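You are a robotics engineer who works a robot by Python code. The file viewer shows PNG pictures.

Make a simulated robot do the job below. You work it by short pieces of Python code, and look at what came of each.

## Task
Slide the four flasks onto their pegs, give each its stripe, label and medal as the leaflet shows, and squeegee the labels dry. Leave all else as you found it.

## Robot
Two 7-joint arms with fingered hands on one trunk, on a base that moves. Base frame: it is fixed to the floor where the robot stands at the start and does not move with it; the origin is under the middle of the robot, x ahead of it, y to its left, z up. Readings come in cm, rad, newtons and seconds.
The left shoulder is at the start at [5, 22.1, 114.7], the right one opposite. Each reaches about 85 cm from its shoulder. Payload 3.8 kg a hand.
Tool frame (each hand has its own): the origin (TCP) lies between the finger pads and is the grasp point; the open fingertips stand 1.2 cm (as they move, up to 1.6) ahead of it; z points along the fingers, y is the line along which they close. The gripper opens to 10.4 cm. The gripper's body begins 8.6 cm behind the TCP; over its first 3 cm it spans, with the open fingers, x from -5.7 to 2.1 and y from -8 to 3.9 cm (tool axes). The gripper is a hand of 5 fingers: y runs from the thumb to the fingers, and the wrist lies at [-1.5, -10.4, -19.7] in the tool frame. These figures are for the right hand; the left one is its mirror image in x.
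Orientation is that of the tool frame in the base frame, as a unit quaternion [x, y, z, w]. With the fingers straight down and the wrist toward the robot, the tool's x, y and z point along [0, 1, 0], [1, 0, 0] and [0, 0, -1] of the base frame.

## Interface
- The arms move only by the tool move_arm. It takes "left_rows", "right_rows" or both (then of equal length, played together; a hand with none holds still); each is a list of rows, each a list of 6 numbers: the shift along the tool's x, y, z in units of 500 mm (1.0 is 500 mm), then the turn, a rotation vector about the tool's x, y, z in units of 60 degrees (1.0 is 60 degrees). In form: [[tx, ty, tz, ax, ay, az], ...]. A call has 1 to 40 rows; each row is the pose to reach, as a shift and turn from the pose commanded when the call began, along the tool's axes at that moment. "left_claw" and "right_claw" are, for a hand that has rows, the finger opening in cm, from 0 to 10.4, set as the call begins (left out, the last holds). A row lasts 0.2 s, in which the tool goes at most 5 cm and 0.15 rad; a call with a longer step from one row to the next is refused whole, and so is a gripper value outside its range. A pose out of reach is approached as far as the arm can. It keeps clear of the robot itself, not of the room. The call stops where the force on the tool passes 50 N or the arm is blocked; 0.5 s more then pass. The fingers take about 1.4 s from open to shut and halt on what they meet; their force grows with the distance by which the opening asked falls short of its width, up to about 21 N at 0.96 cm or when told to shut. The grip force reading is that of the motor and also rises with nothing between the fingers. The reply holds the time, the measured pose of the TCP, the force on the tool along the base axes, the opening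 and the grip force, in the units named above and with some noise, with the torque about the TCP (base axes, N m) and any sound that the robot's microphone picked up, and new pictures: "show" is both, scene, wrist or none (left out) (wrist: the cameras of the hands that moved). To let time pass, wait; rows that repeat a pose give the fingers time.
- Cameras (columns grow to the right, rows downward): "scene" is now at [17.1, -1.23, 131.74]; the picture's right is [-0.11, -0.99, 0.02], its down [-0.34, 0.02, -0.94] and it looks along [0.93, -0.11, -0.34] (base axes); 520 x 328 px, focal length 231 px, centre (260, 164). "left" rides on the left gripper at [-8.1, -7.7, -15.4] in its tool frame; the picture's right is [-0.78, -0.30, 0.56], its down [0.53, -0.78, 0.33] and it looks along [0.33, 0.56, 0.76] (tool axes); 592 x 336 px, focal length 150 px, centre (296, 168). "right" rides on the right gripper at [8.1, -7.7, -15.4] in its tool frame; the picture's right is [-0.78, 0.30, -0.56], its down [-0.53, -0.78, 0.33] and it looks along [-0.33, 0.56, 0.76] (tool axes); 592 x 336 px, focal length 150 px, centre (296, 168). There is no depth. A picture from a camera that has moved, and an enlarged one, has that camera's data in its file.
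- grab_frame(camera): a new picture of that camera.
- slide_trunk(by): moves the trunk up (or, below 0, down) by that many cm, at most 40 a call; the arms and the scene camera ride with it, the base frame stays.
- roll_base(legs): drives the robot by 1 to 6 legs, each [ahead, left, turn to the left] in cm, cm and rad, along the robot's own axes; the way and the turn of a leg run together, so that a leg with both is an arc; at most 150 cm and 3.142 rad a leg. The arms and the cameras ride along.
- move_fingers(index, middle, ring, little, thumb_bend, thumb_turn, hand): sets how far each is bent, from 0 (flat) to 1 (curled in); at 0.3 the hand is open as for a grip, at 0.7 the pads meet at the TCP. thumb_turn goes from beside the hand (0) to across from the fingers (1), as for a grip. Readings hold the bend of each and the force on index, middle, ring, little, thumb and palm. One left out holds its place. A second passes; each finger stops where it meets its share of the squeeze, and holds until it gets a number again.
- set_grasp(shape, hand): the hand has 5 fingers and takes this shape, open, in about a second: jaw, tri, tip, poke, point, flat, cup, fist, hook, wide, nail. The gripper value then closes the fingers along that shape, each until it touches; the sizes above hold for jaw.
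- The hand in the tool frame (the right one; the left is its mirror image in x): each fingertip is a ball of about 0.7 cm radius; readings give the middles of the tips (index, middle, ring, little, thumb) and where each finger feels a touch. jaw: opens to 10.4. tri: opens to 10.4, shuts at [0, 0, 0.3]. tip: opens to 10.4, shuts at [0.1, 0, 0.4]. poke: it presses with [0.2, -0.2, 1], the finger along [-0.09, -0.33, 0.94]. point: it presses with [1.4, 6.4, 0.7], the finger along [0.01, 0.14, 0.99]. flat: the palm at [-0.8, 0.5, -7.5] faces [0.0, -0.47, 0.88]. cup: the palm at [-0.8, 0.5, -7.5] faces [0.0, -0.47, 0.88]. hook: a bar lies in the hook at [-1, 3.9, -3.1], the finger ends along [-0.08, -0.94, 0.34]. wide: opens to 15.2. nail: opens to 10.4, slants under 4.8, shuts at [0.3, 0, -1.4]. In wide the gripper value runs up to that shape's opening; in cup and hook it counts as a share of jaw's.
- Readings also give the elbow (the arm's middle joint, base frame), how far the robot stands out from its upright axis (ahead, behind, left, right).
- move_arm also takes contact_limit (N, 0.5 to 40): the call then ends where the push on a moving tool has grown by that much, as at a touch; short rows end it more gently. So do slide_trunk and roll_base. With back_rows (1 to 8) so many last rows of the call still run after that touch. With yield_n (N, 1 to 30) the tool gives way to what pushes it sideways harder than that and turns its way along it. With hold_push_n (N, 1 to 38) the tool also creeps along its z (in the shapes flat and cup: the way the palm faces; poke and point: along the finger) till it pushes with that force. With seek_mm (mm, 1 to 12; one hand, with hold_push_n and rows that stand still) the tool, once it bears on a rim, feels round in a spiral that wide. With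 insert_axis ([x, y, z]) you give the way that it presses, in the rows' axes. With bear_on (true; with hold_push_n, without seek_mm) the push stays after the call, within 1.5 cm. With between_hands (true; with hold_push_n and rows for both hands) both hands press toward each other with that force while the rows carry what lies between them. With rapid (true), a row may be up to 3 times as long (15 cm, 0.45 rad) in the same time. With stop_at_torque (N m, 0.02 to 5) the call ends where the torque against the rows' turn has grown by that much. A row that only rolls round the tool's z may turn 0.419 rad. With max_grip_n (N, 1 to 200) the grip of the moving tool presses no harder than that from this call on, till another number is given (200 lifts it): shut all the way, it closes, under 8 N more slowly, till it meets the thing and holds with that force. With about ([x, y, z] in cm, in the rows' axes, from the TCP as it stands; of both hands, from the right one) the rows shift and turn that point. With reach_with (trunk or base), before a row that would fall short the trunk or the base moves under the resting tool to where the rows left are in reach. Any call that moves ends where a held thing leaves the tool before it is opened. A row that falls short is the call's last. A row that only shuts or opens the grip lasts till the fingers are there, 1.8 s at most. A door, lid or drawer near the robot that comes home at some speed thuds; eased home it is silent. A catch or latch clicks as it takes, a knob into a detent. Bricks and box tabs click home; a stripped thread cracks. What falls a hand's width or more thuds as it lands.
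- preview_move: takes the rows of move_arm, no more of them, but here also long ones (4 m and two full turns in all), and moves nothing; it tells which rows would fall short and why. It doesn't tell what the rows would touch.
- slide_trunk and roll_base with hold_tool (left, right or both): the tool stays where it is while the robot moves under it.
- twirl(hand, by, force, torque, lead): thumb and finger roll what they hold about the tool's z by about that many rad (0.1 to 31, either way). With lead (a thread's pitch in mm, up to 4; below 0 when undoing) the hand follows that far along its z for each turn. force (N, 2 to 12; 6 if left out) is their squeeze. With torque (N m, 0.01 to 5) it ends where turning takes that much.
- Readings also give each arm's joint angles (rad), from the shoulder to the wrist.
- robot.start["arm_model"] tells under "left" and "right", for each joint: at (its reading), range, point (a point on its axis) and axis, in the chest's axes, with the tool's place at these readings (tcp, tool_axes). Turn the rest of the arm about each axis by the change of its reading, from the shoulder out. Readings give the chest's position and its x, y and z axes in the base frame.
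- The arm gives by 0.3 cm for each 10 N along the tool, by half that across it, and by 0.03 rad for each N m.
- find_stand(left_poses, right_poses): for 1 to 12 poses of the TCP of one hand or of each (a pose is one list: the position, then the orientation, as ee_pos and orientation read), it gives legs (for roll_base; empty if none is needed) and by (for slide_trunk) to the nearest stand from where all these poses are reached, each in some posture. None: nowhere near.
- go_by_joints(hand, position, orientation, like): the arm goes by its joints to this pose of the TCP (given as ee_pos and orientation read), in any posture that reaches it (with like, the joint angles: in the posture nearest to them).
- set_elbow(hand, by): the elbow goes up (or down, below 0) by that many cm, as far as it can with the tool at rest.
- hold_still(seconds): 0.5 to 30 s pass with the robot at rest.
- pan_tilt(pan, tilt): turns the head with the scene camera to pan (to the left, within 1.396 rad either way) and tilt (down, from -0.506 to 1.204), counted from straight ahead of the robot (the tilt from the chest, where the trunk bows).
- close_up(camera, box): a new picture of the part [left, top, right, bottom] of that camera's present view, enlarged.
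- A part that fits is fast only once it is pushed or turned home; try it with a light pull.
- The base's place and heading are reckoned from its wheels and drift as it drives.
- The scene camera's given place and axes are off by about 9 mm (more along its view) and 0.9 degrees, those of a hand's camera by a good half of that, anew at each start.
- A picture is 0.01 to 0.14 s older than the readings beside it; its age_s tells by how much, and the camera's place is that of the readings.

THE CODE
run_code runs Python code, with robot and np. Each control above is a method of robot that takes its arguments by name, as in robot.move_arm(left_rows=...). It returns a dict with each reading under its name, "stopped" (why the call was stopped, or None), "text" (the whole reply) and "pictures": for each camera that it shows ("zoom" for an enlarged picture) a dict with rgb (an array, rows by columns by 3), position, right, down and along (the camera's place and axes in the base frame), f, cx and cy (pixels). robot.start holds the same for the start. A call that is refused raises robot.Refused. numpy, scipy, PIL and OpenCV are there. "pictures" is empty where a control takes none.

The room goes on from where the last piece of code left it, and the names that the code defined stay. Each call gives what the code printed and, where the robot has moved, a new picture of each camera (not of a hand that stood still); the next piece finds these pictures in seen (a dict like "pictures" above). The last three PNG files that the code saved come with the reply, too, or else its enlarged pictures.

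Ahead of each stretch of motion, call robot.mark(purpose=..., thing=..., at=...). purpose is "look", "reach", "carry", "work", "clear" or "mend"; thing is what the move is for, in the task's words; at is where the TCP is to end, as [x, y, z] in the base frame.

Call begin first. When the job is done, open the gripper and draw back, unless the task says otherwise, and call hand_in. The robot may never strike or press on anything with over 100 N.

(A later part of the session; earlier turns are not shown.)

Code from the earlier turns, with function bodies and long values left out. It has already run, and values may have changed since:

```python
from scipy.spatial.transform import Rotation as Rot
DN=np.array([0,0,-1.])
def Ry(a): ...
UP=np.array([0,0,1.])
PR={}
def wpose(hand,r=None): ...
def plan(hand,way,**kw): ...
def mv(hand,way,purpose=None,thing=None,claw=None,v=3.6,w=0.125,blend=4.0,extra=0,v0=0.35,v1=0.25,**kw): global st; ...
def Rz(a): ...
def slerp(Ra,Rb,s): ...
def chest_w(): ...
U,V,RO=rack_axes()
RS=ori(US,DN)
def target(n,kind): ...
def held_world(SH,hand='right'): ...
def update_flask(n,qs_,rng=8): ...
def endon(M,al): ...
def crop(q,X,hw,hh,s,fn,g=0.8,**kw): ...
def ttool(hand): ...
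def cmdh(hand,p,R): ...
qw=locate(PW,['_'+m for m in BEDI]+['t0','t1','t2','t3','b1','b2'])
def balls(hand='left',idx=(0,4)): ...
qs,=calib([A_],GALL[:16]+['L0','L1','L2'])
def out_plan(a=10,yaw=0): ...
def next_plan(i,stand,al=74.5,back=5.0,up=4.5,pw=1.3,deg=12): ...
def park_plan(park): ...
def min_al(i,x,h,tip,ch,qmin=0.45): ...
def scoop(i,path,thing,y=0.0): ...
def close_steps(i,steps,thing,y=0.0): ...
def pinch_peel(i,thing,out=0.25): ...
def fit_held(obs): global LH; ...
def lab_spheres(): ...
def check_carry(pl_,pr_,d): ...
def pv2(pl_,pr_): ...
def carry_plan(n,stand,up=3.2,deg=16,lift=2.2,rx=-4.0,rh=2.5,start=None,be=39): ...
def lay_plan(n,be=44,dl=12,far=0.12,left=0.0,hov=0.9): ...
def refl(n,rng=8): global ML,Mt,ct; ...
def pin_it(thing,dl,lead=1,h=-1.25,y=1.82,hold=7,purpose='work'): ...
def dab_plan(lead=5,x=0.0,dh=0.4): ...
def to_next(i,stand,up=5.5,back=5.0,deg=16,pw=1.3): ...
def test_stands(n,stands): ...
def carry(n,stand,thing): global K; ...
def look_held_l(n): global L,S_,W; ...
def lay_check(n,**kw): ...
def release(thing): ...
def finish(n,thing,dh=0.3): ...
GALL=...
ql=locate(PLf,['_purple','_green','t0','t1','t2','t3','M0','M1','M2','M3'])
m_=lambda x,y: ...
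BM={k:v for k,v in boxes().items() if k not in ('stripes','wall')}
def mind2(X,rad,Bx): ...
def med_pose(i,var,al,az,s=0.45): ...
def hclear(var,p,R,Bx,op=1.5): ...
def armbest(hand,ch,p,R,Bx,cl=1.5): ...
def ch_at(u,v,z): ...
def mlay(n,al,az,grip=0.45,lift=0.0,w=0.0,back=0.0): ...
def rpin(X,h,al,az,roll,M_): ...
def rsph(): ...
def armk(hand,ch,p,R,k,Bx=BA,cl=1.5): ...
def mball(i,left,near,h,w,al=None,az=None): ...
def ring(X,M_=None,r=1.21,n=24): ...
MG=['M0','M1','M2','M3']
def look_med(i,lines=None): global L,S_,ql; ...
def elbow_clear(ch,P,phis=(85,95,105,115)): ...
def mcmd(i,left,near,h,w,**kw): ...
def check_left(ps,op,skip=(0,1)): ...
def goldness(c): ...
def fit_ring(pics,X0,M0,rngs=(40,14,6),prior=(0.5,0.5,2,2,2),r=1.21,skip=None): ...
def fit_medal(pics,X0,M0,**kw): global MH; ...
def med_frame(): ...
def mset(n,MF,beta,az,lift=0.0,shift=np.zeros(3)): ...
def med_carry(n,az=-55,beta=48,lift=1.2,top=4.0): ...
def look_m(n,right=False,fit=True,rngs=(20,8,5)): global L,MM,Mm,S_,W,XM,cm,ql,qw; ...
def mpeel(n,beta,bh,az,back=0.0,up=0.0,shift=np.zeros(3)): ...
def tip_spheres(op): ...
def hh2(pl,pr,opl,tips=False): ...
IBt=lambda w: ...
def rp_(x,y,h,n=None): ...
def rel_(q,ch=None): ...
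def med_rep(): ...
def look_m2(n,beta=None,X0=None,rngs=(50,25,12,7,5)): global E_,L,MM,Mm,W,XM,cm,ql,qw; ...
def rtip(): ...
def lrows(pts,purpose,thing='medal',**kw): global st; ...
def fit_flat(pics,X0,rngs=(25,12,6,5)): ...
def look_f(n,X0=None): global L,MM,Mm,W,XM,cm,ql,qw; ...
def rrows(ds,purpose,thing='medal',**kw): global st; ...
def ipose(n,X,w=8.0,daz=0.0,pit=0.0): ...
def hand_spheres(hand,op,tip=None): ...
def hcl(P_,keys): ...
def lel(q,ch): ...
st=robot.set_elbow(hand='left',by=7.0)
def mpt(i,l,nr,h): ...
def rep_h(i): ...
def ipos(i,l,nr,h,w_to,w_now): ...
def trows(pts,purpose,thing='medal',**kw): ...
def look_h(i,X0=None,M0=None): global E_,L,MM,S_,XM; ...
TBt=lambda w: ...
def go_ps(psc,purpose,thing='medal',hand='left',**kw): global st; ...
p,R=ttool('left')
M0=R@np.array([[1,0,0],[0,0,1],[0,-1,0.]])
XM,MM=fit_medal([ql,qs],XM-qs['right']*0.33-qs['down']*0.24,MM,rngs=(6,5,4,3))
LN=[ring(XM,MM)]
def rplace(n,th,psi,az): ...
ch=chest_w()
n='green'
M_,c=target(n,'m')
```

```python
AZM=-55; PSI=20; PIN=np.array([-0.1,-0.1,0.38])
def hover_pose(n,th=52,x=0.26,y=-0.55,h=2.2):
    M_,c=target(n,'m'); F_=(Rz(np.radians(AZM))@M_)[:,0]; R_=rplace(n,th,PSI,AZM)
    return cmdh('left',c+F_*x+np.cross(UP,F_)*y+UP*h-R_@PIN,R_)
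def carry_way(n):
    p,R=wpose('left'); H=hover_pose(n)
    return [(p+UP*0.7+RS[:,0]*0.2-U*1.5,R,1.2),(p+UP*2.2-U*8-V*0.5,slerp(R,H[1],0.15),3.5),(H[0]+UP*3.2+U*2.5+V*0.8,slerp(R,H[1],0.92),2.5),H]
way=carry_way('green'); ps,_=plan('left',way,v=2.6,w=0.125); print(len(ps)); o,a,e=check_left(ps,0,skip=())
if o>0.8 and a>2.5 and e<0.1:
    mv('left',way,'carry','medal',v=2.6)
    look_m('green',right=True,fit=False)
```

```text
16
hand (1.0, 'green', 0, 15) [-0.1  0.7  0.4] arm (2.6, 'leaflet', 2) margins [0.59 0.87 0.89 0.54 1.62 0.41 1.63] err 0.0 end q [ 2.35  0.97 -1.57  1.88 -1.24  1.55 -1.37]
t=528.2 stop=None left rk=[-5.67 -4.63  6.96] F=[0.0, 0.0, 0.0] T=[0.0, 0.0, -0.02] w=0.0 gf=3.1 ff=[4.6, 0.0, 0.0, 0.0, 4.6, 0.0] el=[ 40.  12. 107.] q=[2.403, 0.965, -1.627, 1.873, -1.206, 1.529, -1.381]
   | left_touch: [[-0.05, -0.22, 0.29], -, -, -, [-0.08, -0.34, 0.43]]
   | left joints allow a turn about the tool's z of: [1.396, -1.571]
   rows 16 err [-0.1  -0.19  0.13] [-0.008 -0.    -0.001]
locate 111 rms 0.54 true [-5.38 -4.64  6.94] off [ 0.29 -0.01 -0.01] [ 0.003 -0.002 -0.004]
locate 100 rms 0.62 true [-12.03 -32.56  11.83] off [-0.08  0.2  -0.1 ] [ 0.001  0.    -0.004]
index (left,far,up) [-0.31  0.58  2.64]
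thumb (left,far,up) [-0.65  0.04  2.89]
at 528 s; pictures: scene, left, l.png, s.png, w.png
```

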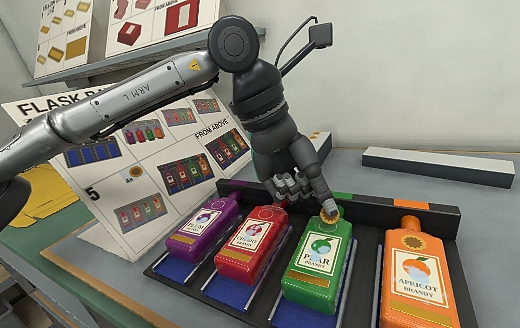

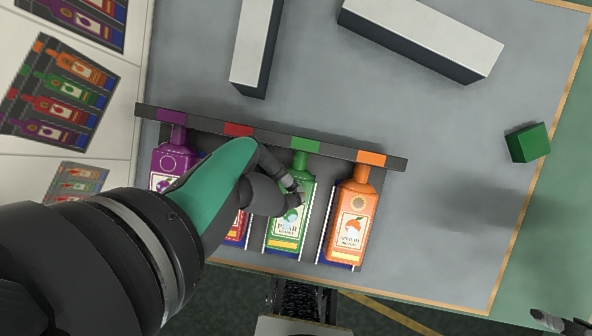

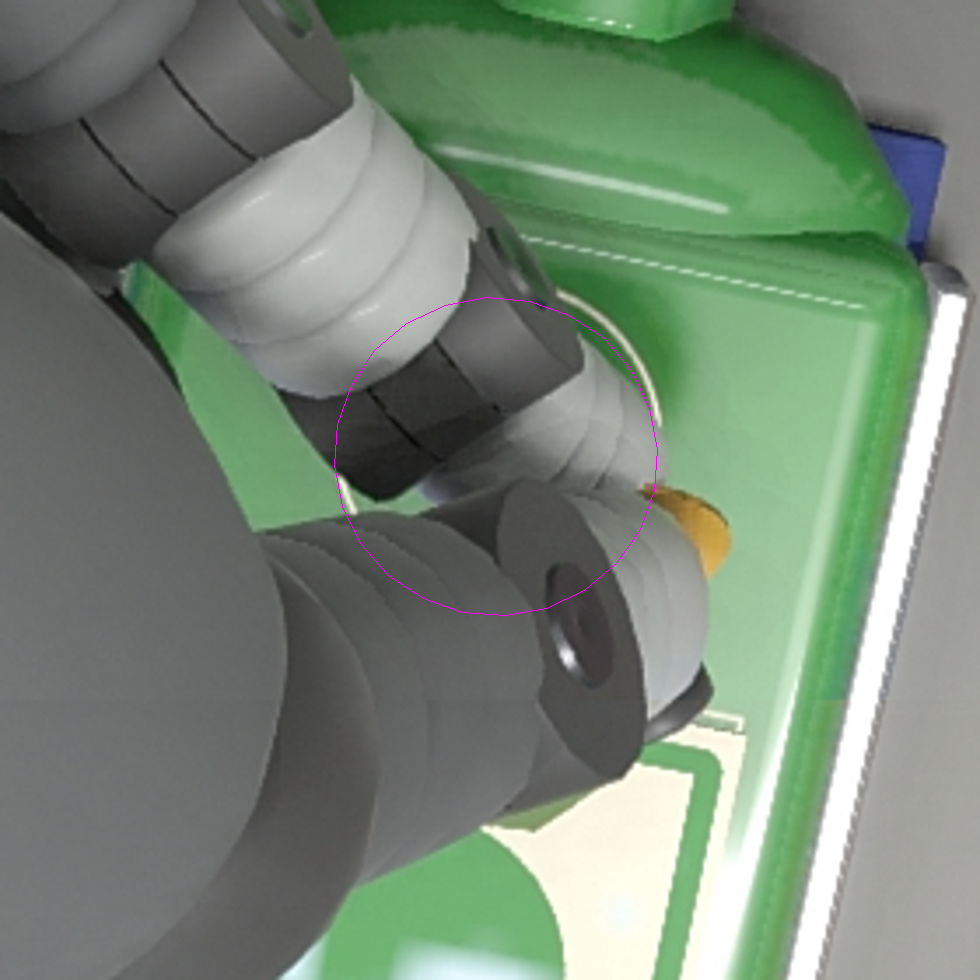

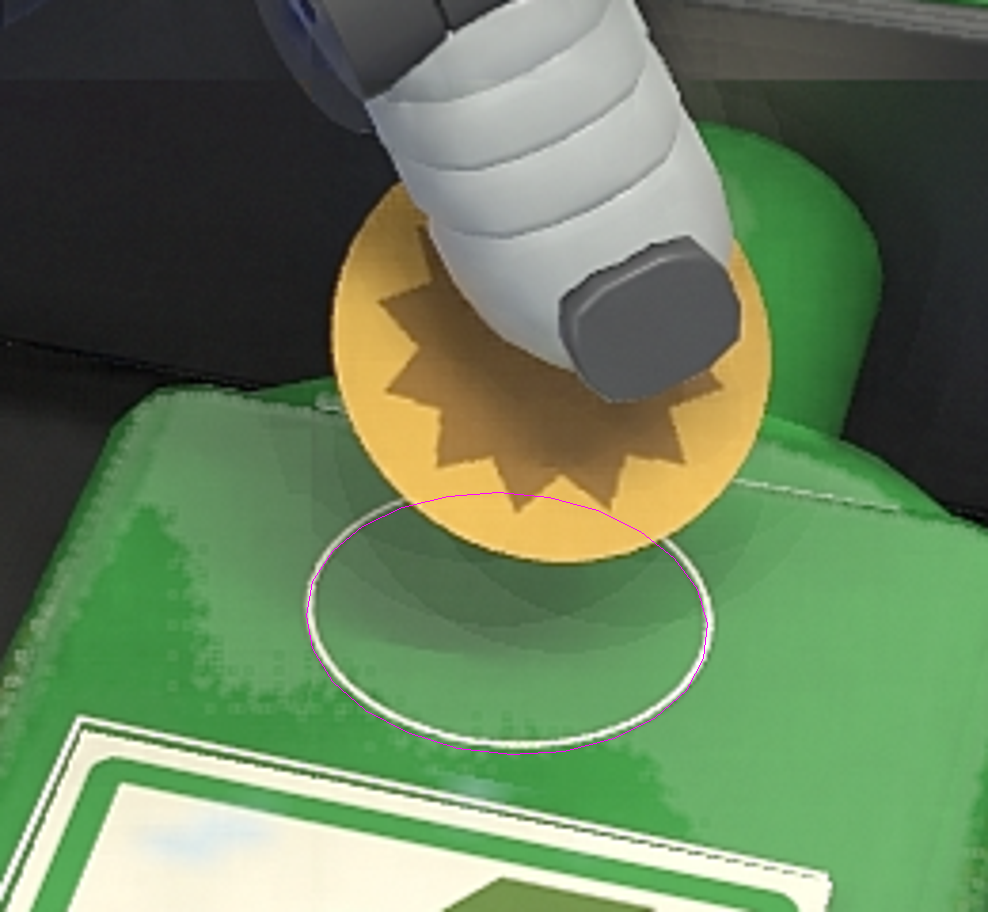

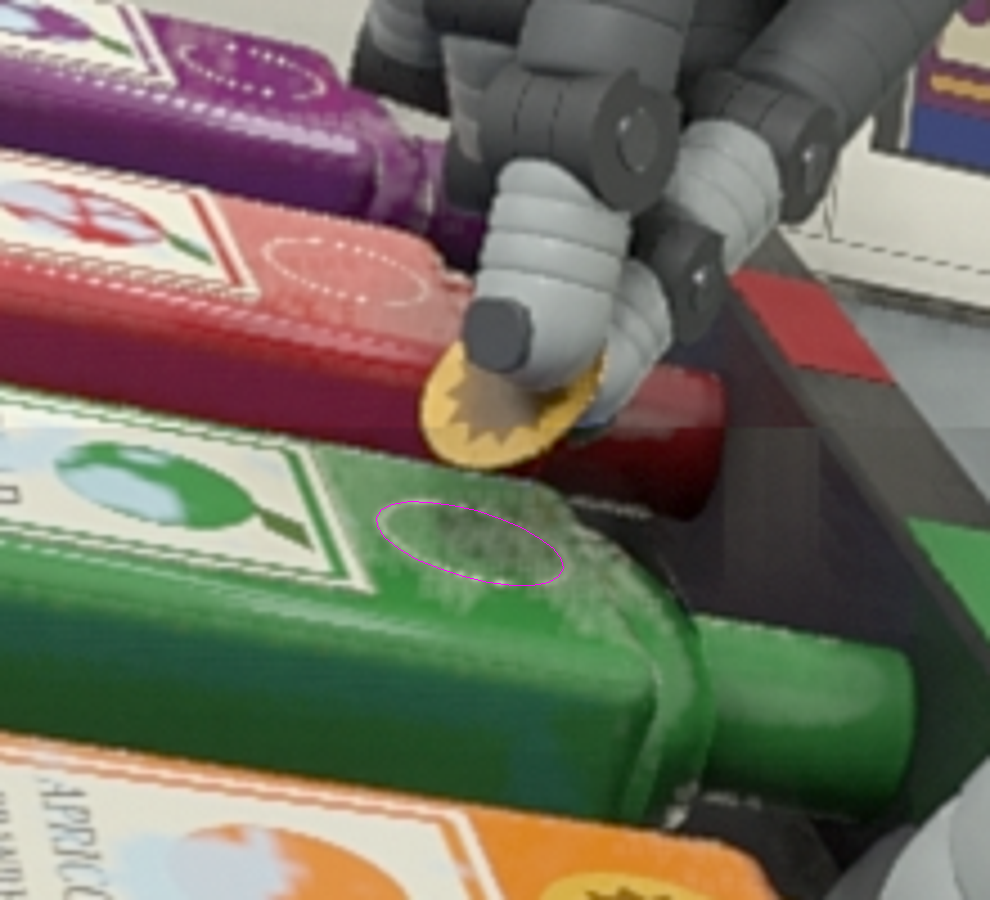

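```python
update_flask('green',[ql,qs,qw],8); Mm,cm=target('green','m')
p,R=ttool('left'); M0=R@np.array([[1,0,0],[0,0,1],[0,-1,0.]])
XM,MM=fit_medal([qs,qw,ql],p+R@np.array([0.45,-0.15,0.75]),M0,rngs=(25,14,8,5)); E_=med_rep(); print('centre',(((XM-cm)@Mm)*[1,1,-1]).round(2))
LN=[ring(cm,Mm,1.14),ring(XM,MM)]; L=crop(ql,cm+UP*1.0,140,140,3.5,'l.png',lines=LN); S_=crop(qs,cm+UP*1.2,130,120,3.8,'s.png',lines=LN); W=crop(qw,cm+UP*1.2,80,70,6,'w.png',lines=LN)
```

```text
green 70 rms 0.65 [-10.02   -4.637  -0.003] -> [-10.046  -4.633  -0.001]
ring n [34, 30, 12] rms 0.36
centre in tool [ 0.42 -0.42  0.73] normal in tool [-0.147  0.987  0.059] tilt 52.1 ball in medal frame [-0.54  0.57  0.25]
low rim (left,far,up) [-0.66 -0.77  1.24] slope az 67.2 -> flat centre [-0.19  0.34]
centre [-0.37 -0.09  2.2 ]
at 528 s; pictures: l.png, s.png, w.png
```

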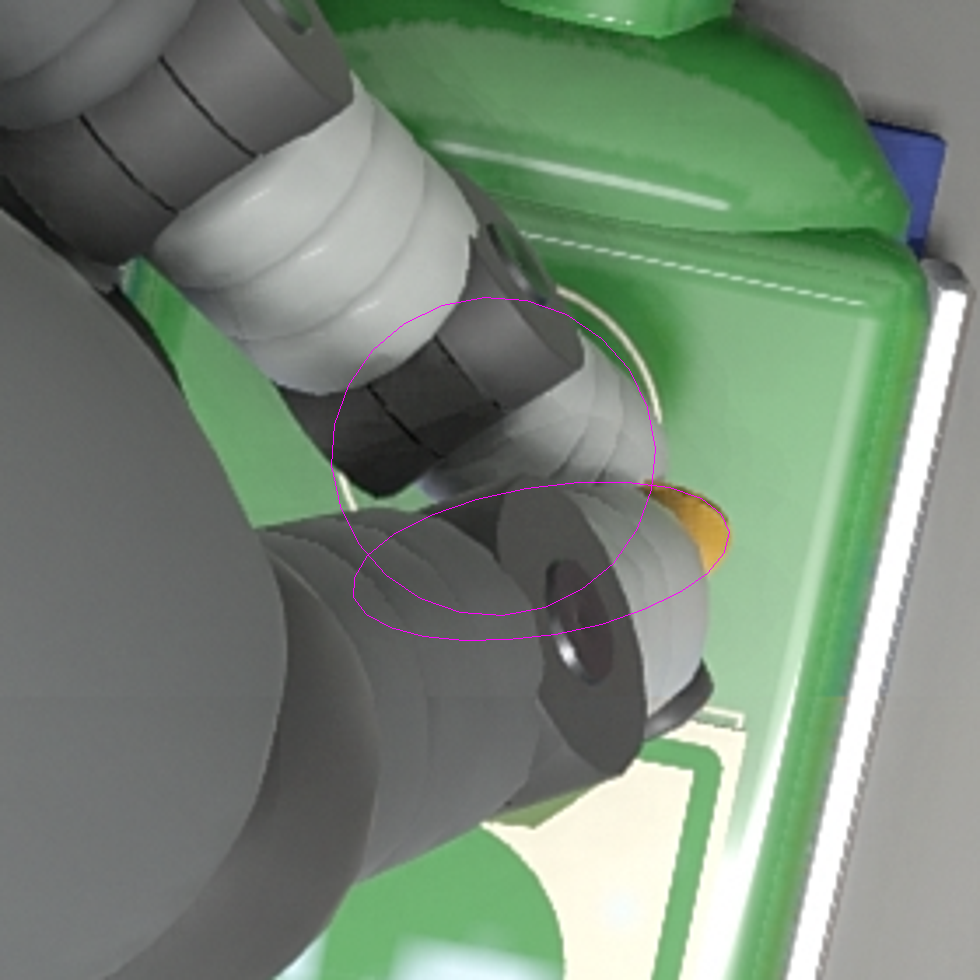

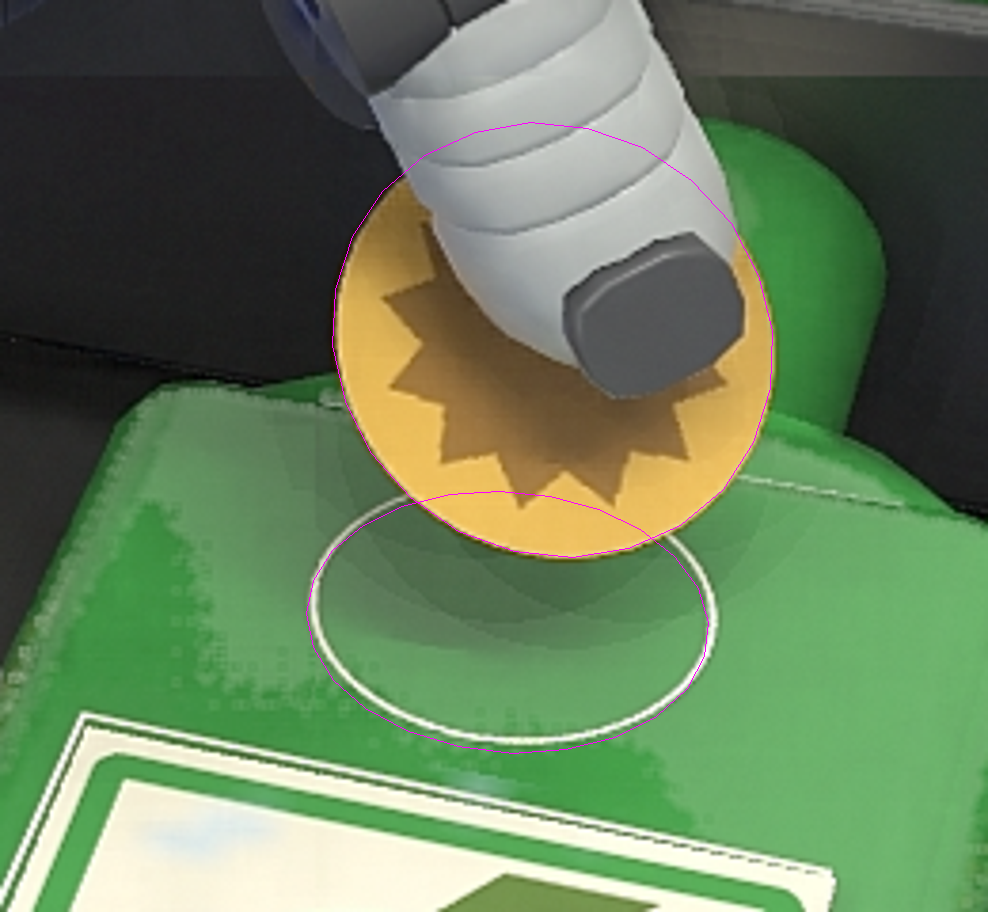

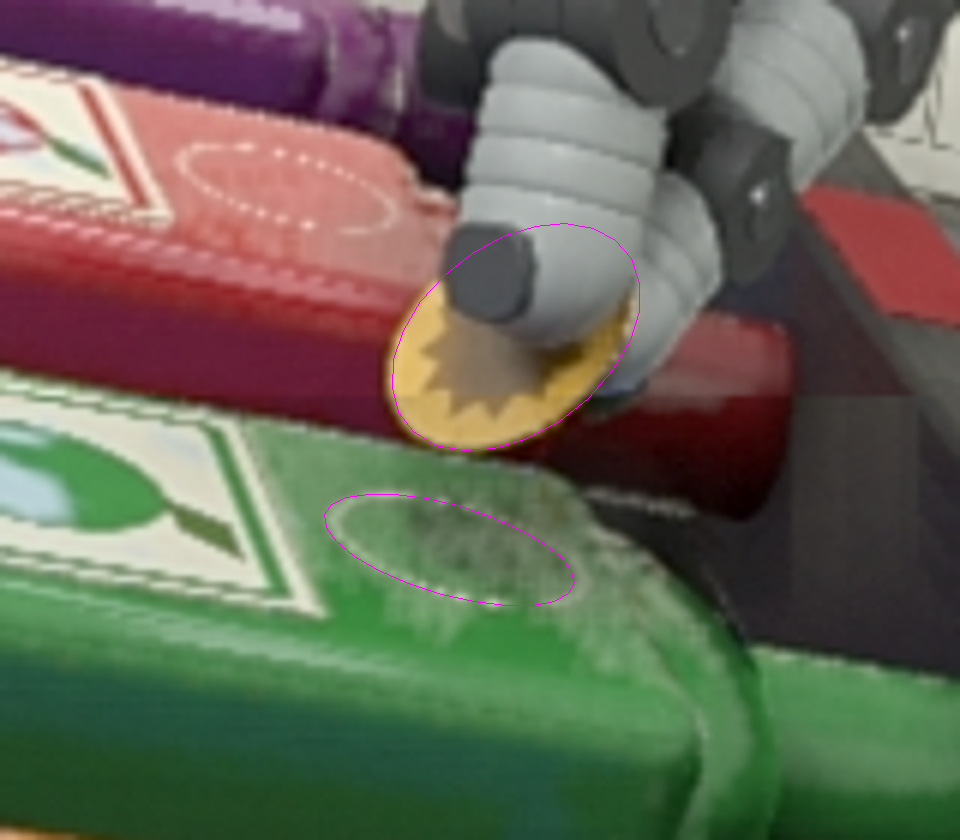

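```python
print([k for k in PR if 'green' in k])
for k in PR:
    if k.endswith('green.a') or (('green' in k) and k.endswith('.a')): print(k,PR[k]); PR[k]=-9.97
Mm,cm=target('green','m')
p,R=wpose('left'); d=Mm[:,0]*-0.25+Mm[:,1]*-0.7
go_ps([(p+d*0.5,R),(p+d*0.9-UP*0.1,R),(p+d-UP*0.25,R),(p+d-UP*0.3,R)],'carry',left_claw=1.8,max_grip_n=200)
print(st['left_fingertips'][0])
def look_g(n,X0,M0,rngs=(40,25,14,8,5)):
    global XM,MM,E_,L,S_,W
    look_m(n,right=True,fit=False)
    XM,MM=fit_medal([qs,qw,ql],X0,M0,rngs=rngs); E_=med_rep(); print('centre',(((XM-cm)@Mm)*[1,1,-1]).round(2))
    LN=[ring(cm,Mm,1.14),ring(XM,MM)]; L=crop(ql,cm+UP*1.0,140,140,3.5,'l.png',lines=LN); S_=crop(qs,cm+UP*1.2,130,120,3.8,'s.png',lines=LN); W=crop(qw,cm+UP*1.2,80,70,6,'w.png',lines=LN)
look_g('green',XM+d-UP*0.3+R[:,1]*1.1,MM)
```

```text
['green.x', 'green.y', 'green.a', 'ly.green.a', 'ly.green.b', 'ly.green.y']
green.a 2.5628854662032134
ly.green.a -10.046012631596097
t=529.4 stop=None left rk=[-6.13 -4.92  6.62] F=[-0.3, 0.2, -1.0] T=[0.01, -0.03, 0.01] w=2.28 gf=0.1 ff=[0.2, 0.1, 0.0, 0.0, 0.0, 0.0] el=[ 40.  13. 107.] q=[2.4, 0.976, -1.623, 1.904, -1.21, 1.522, -1.361]
   | left joints allow a turn about the tool's z of: [1.396, -1.571]
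[-0.04, 1.87, 0.45]
locate 106 rms 0.55 true [-6.   -4.87  6.54] off [ 0.13  0.05 -0.08] [ 0.    -0.    -0.002]
locate 96 rms 0.64 true [-11.99 -32.56  11.8 ] off [-0.08  0.19 -0.11] [ 0.     0.001 -0.004]
index (left,far,up) [0.27 0.92 0.94]
thumb (left,far,up) [-1.38 -1.41  3.18]
ring n [29, 46, 42] rms 0.53
centre in tool [0.57 0.72 0.53] normal in tool [-0.063  0.816  0.575] tilt 24.2 ball in medal frame [-0.48  0.69  0.65]
low rim (left,far,up) [ 0.21 -1.2   0.7 ] slope az 94.2 -> flat centre [0.12 0.01]
centre [ 0.13 -0.09  1.19]
at 530 s; pictures: scene, left, l.png, s.png, w.png
```

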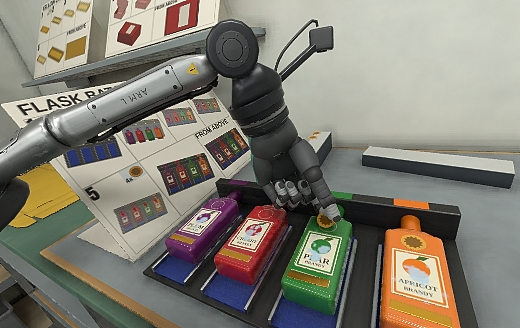

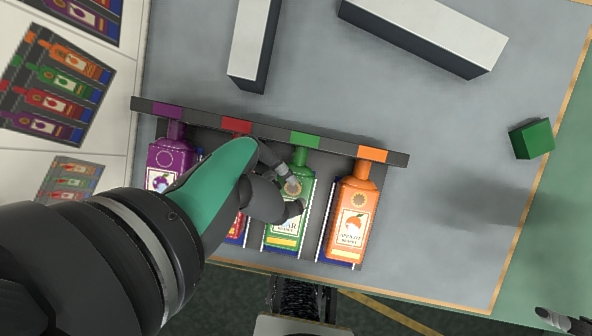

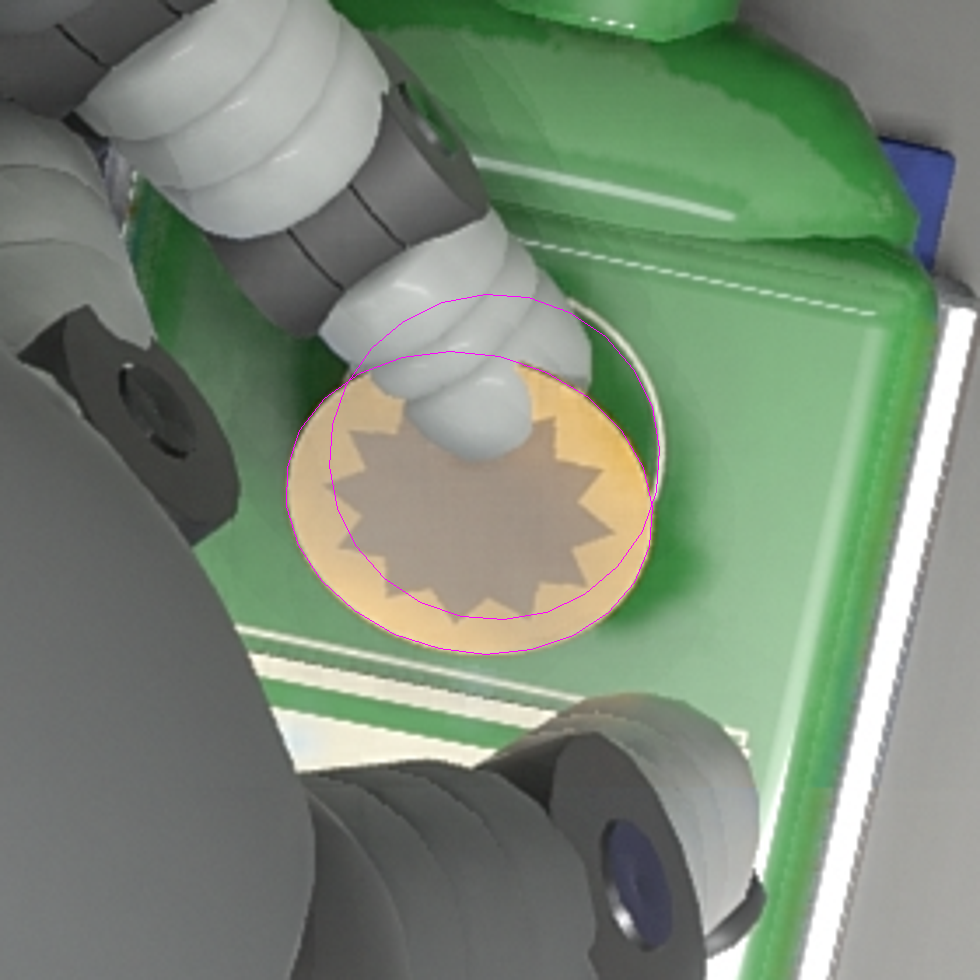

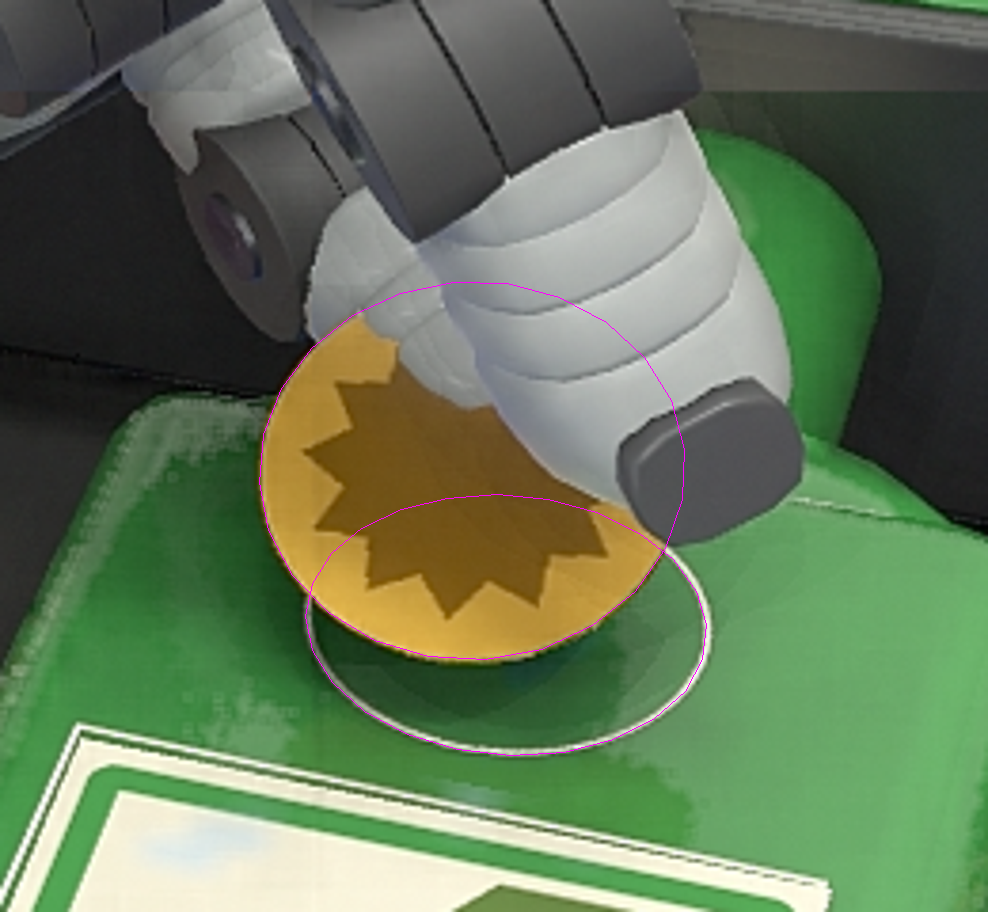

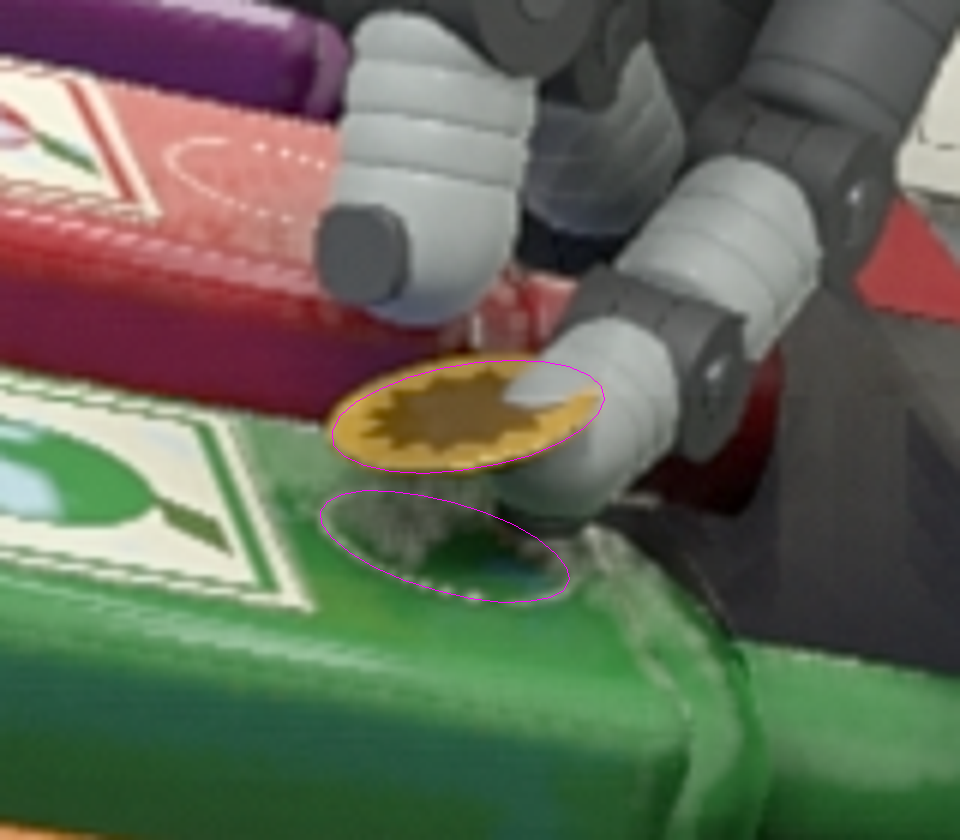

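```python
PR['green.a']=2.5628854662032134
Fx=(Rz(np.radians(AZM))@Mm)[:,0]; Fy=np.cross(UP,Fx)
p,R=ttool('left'); I0=balls()[0][0]; bt=R.T@(I0-p)
R1=rplace('green',72,12,AZM); print('turn',np.degrees(np.linalg.norm(Rot.from_matrix(R1@R.T).as_rotvec())).round(1))
I1=cm+Fx*0.6+UP*2.6
ps=[(I0+(I1-I0)*s-slerp(R,R1,t)@bt,slerp(R,R1,t)) for s,t in ((0.25,0.05),(0.55,0.3),(0.8,0.6),(0.95,0.87),(1,1))]
psc=[cmdh('left',*a) for a in ps]; o,a,e=check_left(psc,2.3)
P2=cmdh('left',I1-R1@IBt(8),R1); print(armk('left',chest_w(),*P2,1,Bx=BM))
if a>2.5 and e<0.1:
    go_ps(psc,'carry')
    p,R=wpose('left')
    go_ps([(p+(P2[0]-p)*s,R) for s in (0.33,0.65,0.9,1,1)],'carry',left_claw=8.0)
    p,R=ttool('left'); Mg=R@Rot.from_rotvec([-np.radians(25),0,0]).as_matrix()@MH[0]
    Xg=balls()[0][0]+R@Rot.from_rotvec([-np.radians(25),0,0]).as_matrix()@(MH[1]-bt)
    look_g('green',Xg,Mg)
```

```text
turn 21.8
hand (1.8, 'green', 3, 0) [ 1.   3.1 -3. ] arm (4.0, 'leaflet', 2) margins [0.44 1.26 0.92 0.5  1.44 0.37 1.65] err 0.0 end q [ 2.53  0.86 -1.65  2.01 -1.42  1.64 -1.3 ]
(0.35, 115, array([ 2.62,  0.83, -1.69,  2.05, -1.35,  1.63, -1.24]))
t=531.1 stop=None left rk=[-6.89 -5.19  7.92] F=[-0.2, 1.1, 0.8] T=[0.02, -0.03, 0.01] w=1.97 gf=0.1 ff=[0.1, 0.0, 0.0, 0.0, 0.0, 0.0] el=[ 41.  10. 110.] q=[2.517, 0.864, -1.635, 2.019, -1.428, 1.649, -1.288]
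   | left joints allow a turn about the tool's z of: [1.396, -4.014]
t=532.5 stop=None left rk=[-9.06 -6.58  8.58] F=[0.0, 0.0, -0.3] T=[0.02, 0.01, -0.01] w=7.96 gf=0.0 ff=[0.0, 0.0, 0.1, 0.0, 0.0, 0.1] el=[ 41.  10. 111.] q=[2.553, 0.841, -1.623, 2.061, -1.379, 1.663, -1.222]
   | left joints allow a turn about the tool's z of: [1.396, -3.665]
locate 89 rms 0.54 true [-8.86 -6.61  8.59] off [ 0.19 -0.02  0.01] [ 0.003 -0.002 -0.002]
locate 91 rms 0.65 true [-12.03 -32.58  11.81] off [-0.12  0.16 -0.08] [-0.    -0.003 -0.005]
index (left,far,up) [0.41 0.49 2.56]
thumb (left,far,up) [-4.66 -6.68  5.36]
ring n [41, 41, 43] rms 0.44
centre in tool [0.54 3.94 0.89] normal in tool [-0.166  0.973  0.163] tilt 65.5 ball in medal frame [-0.36  0.66  0.47]
low rim (left,far,up) [ 0.11 -0.72  0.99] slope az 67.1 -> flat centre [0.58 0.39]
centre [ 0.3  -0.26  2.09]
at 533 s; pictures: scene, left, l.png, s.png, w.png
```

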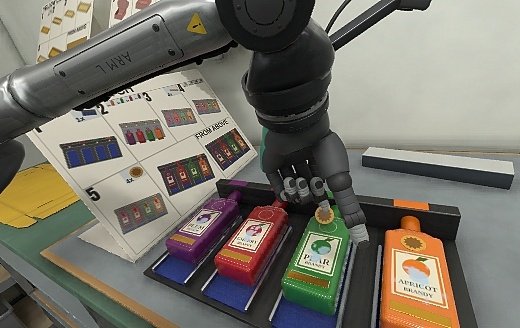

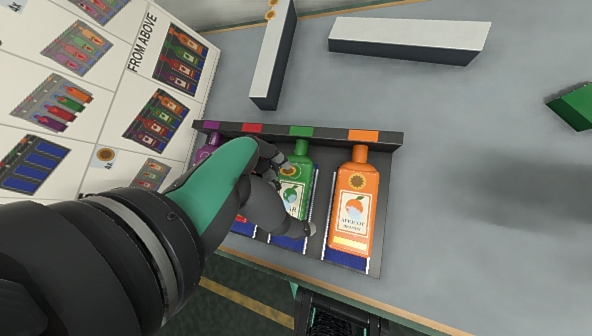

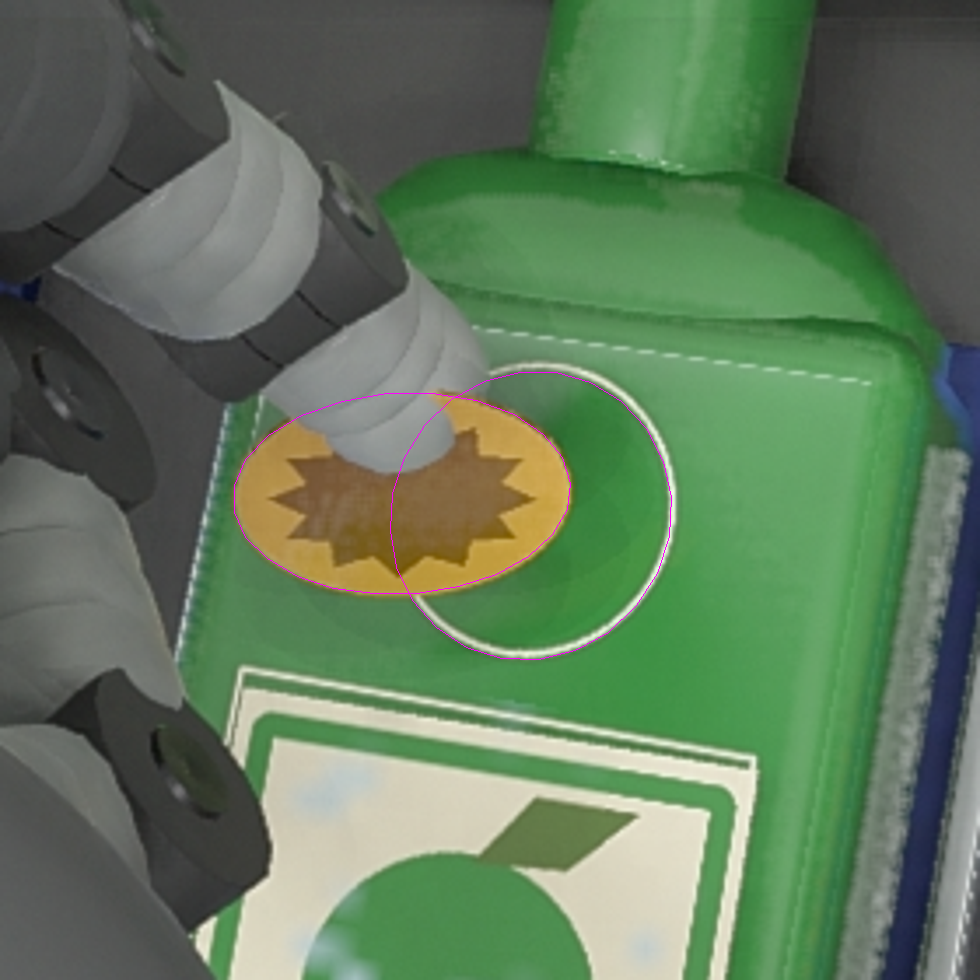

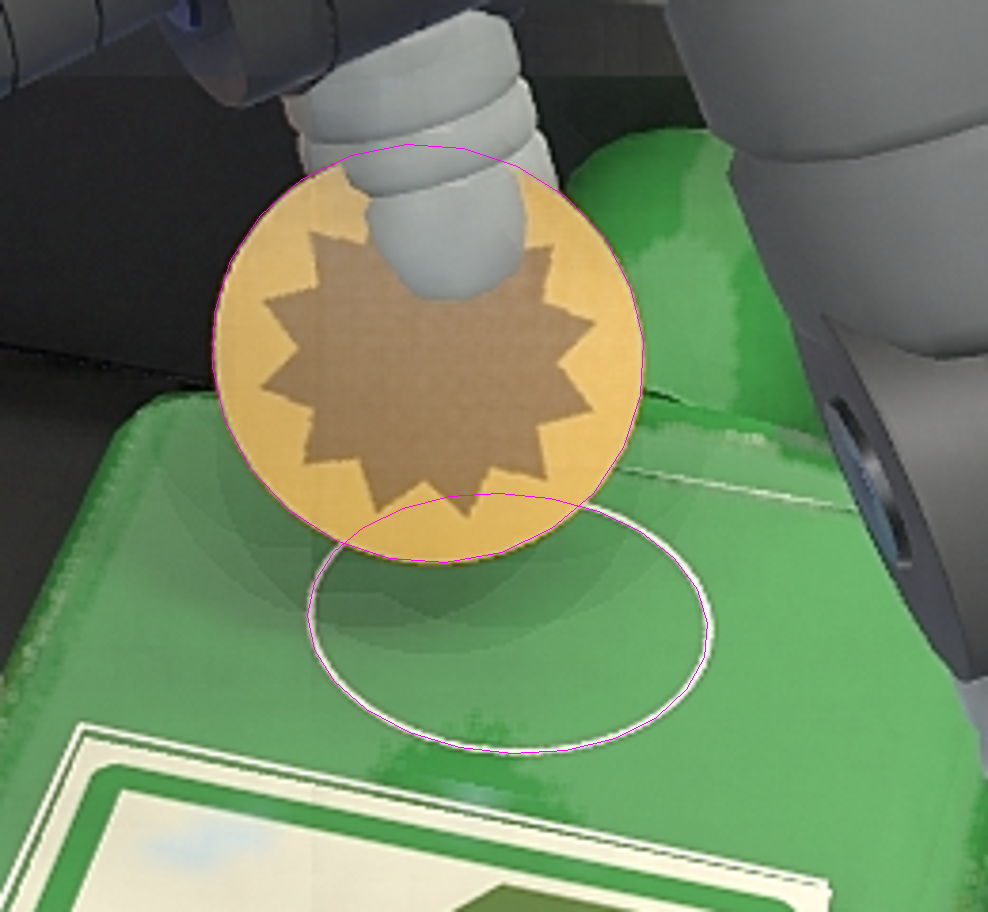

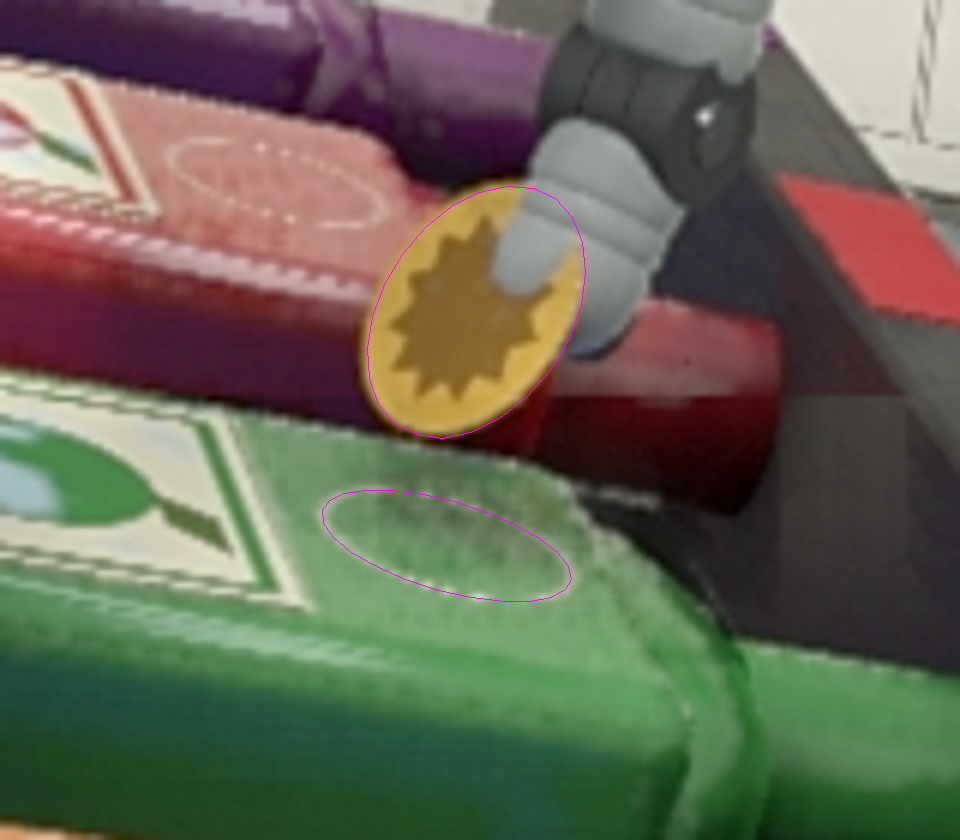

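```python
def shear_path(th=72,goal=0.45,push=0.65):
    p,R=ttool('left'); dn=DN-MM[:,2]*(DN@MM[:,2]); dn/=np.linalg.norm(dn); E0=XM+dn*1.21; bk=-dn*[1,1,0]; bk/=np.linalg.norm(bk)
    ang=np.radians(th)-np.arccos(-MM[2,2]); ax=np.cross(bk,UP); E1=cm+bk*(goal-1.21); h0=E0[2]-cm[2]
    at=lambda s,h:(lambda Q:(E0+(E1-E0)*[s,s,0]+UP*(h-h0)+Q@(p-E0),Q@R))(Rot.from_rotvec(ax*ang*s).as_matrix())
    ps=[at(0.3,h0*0.85),at(0.7,h0*0.55),at(1,0.25),at(1,0.0)]+[at(1,-push*s) for s in (0.25,0.5,0.75,1.0)]
    a,b=ps[-1]; print('end tilt',np.degrees(np.arccos(-(b@R.T@MM)[2,2])).round(1),'index ends',(((a+b@R.T@(balls()[0][0]-p)-cm)@Mm)*[1,1,-1]).round(2))
    return [cmdh('left',*x) for x in ps]
psc=shear_path(); o,a,e=check_left(psc,8)
if a>2.5 and e<0.1:
    go_ps(psc,'carry')
    M0,X0=held_world(MH,'left'); look_g('green',X0+UP*0.6,M0)
```

```text
end tilt 72.0 index ends [-0.06  0.34  1.05]
hand (2.4, 'orange', 12, 7) [-0.1 -4.7  0.3] arm (5.8, 'leaflet', 2) margins [0.4  1.24 0.91 0.33 1.36 0.35 1.81] err 0.0 end q [ 2.55  0.84 -1.65  2.18 -1.5   1.63 -1.12]
t=534.9 stop=None left rk=[-9.37 -6.96  6.88] F=[0.3, 1.4, -1.0] T=[0.01, 0.01, -0.01] w=7.96 gf=0.0 ff=[0.0, 0.0, 0.0, 0.0, 0.0, 0.1] el=[ 40.  10. 111.] q=[2.55, 0.845, -1.646, 2.18, -1.499, 1.634, -1.136]
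   | left joints allow a turn about the tool's z of: [1.396, -4.712]
locate 87 rms 0.57 true [-9.14 -7.03  6.62] off [ 0.22 -0.06 -0.26] [ 0.001  0.002 -0.002]
locate 85 rms 0.66 true [-12.01 -32.56  11.83] off [-0.08  0.19 -0.08] [-0.002 -0.003 -0.002]
index (left,far,up) [0.03 0.38 1.05]
thumb (left,far,up) [-5.09 -7.07  2.86]
ring n [32, 48, 43] rms 0.48
centre in tool [0.5  3.39 0.68] normal in tool [0.162 0.829 0.536] tilt 44.6 ball in medal frame [-0.48  0.89  0.61]
low rim (left,far,up) [-0.85 -1.41 -0.02] slope az 52.7 -> flat centre [-0.11 -0.45]
centre [-0.32 -0.73  0.83]
at 535 s; pictures: scene, left, l.png, s.png, w.png
```

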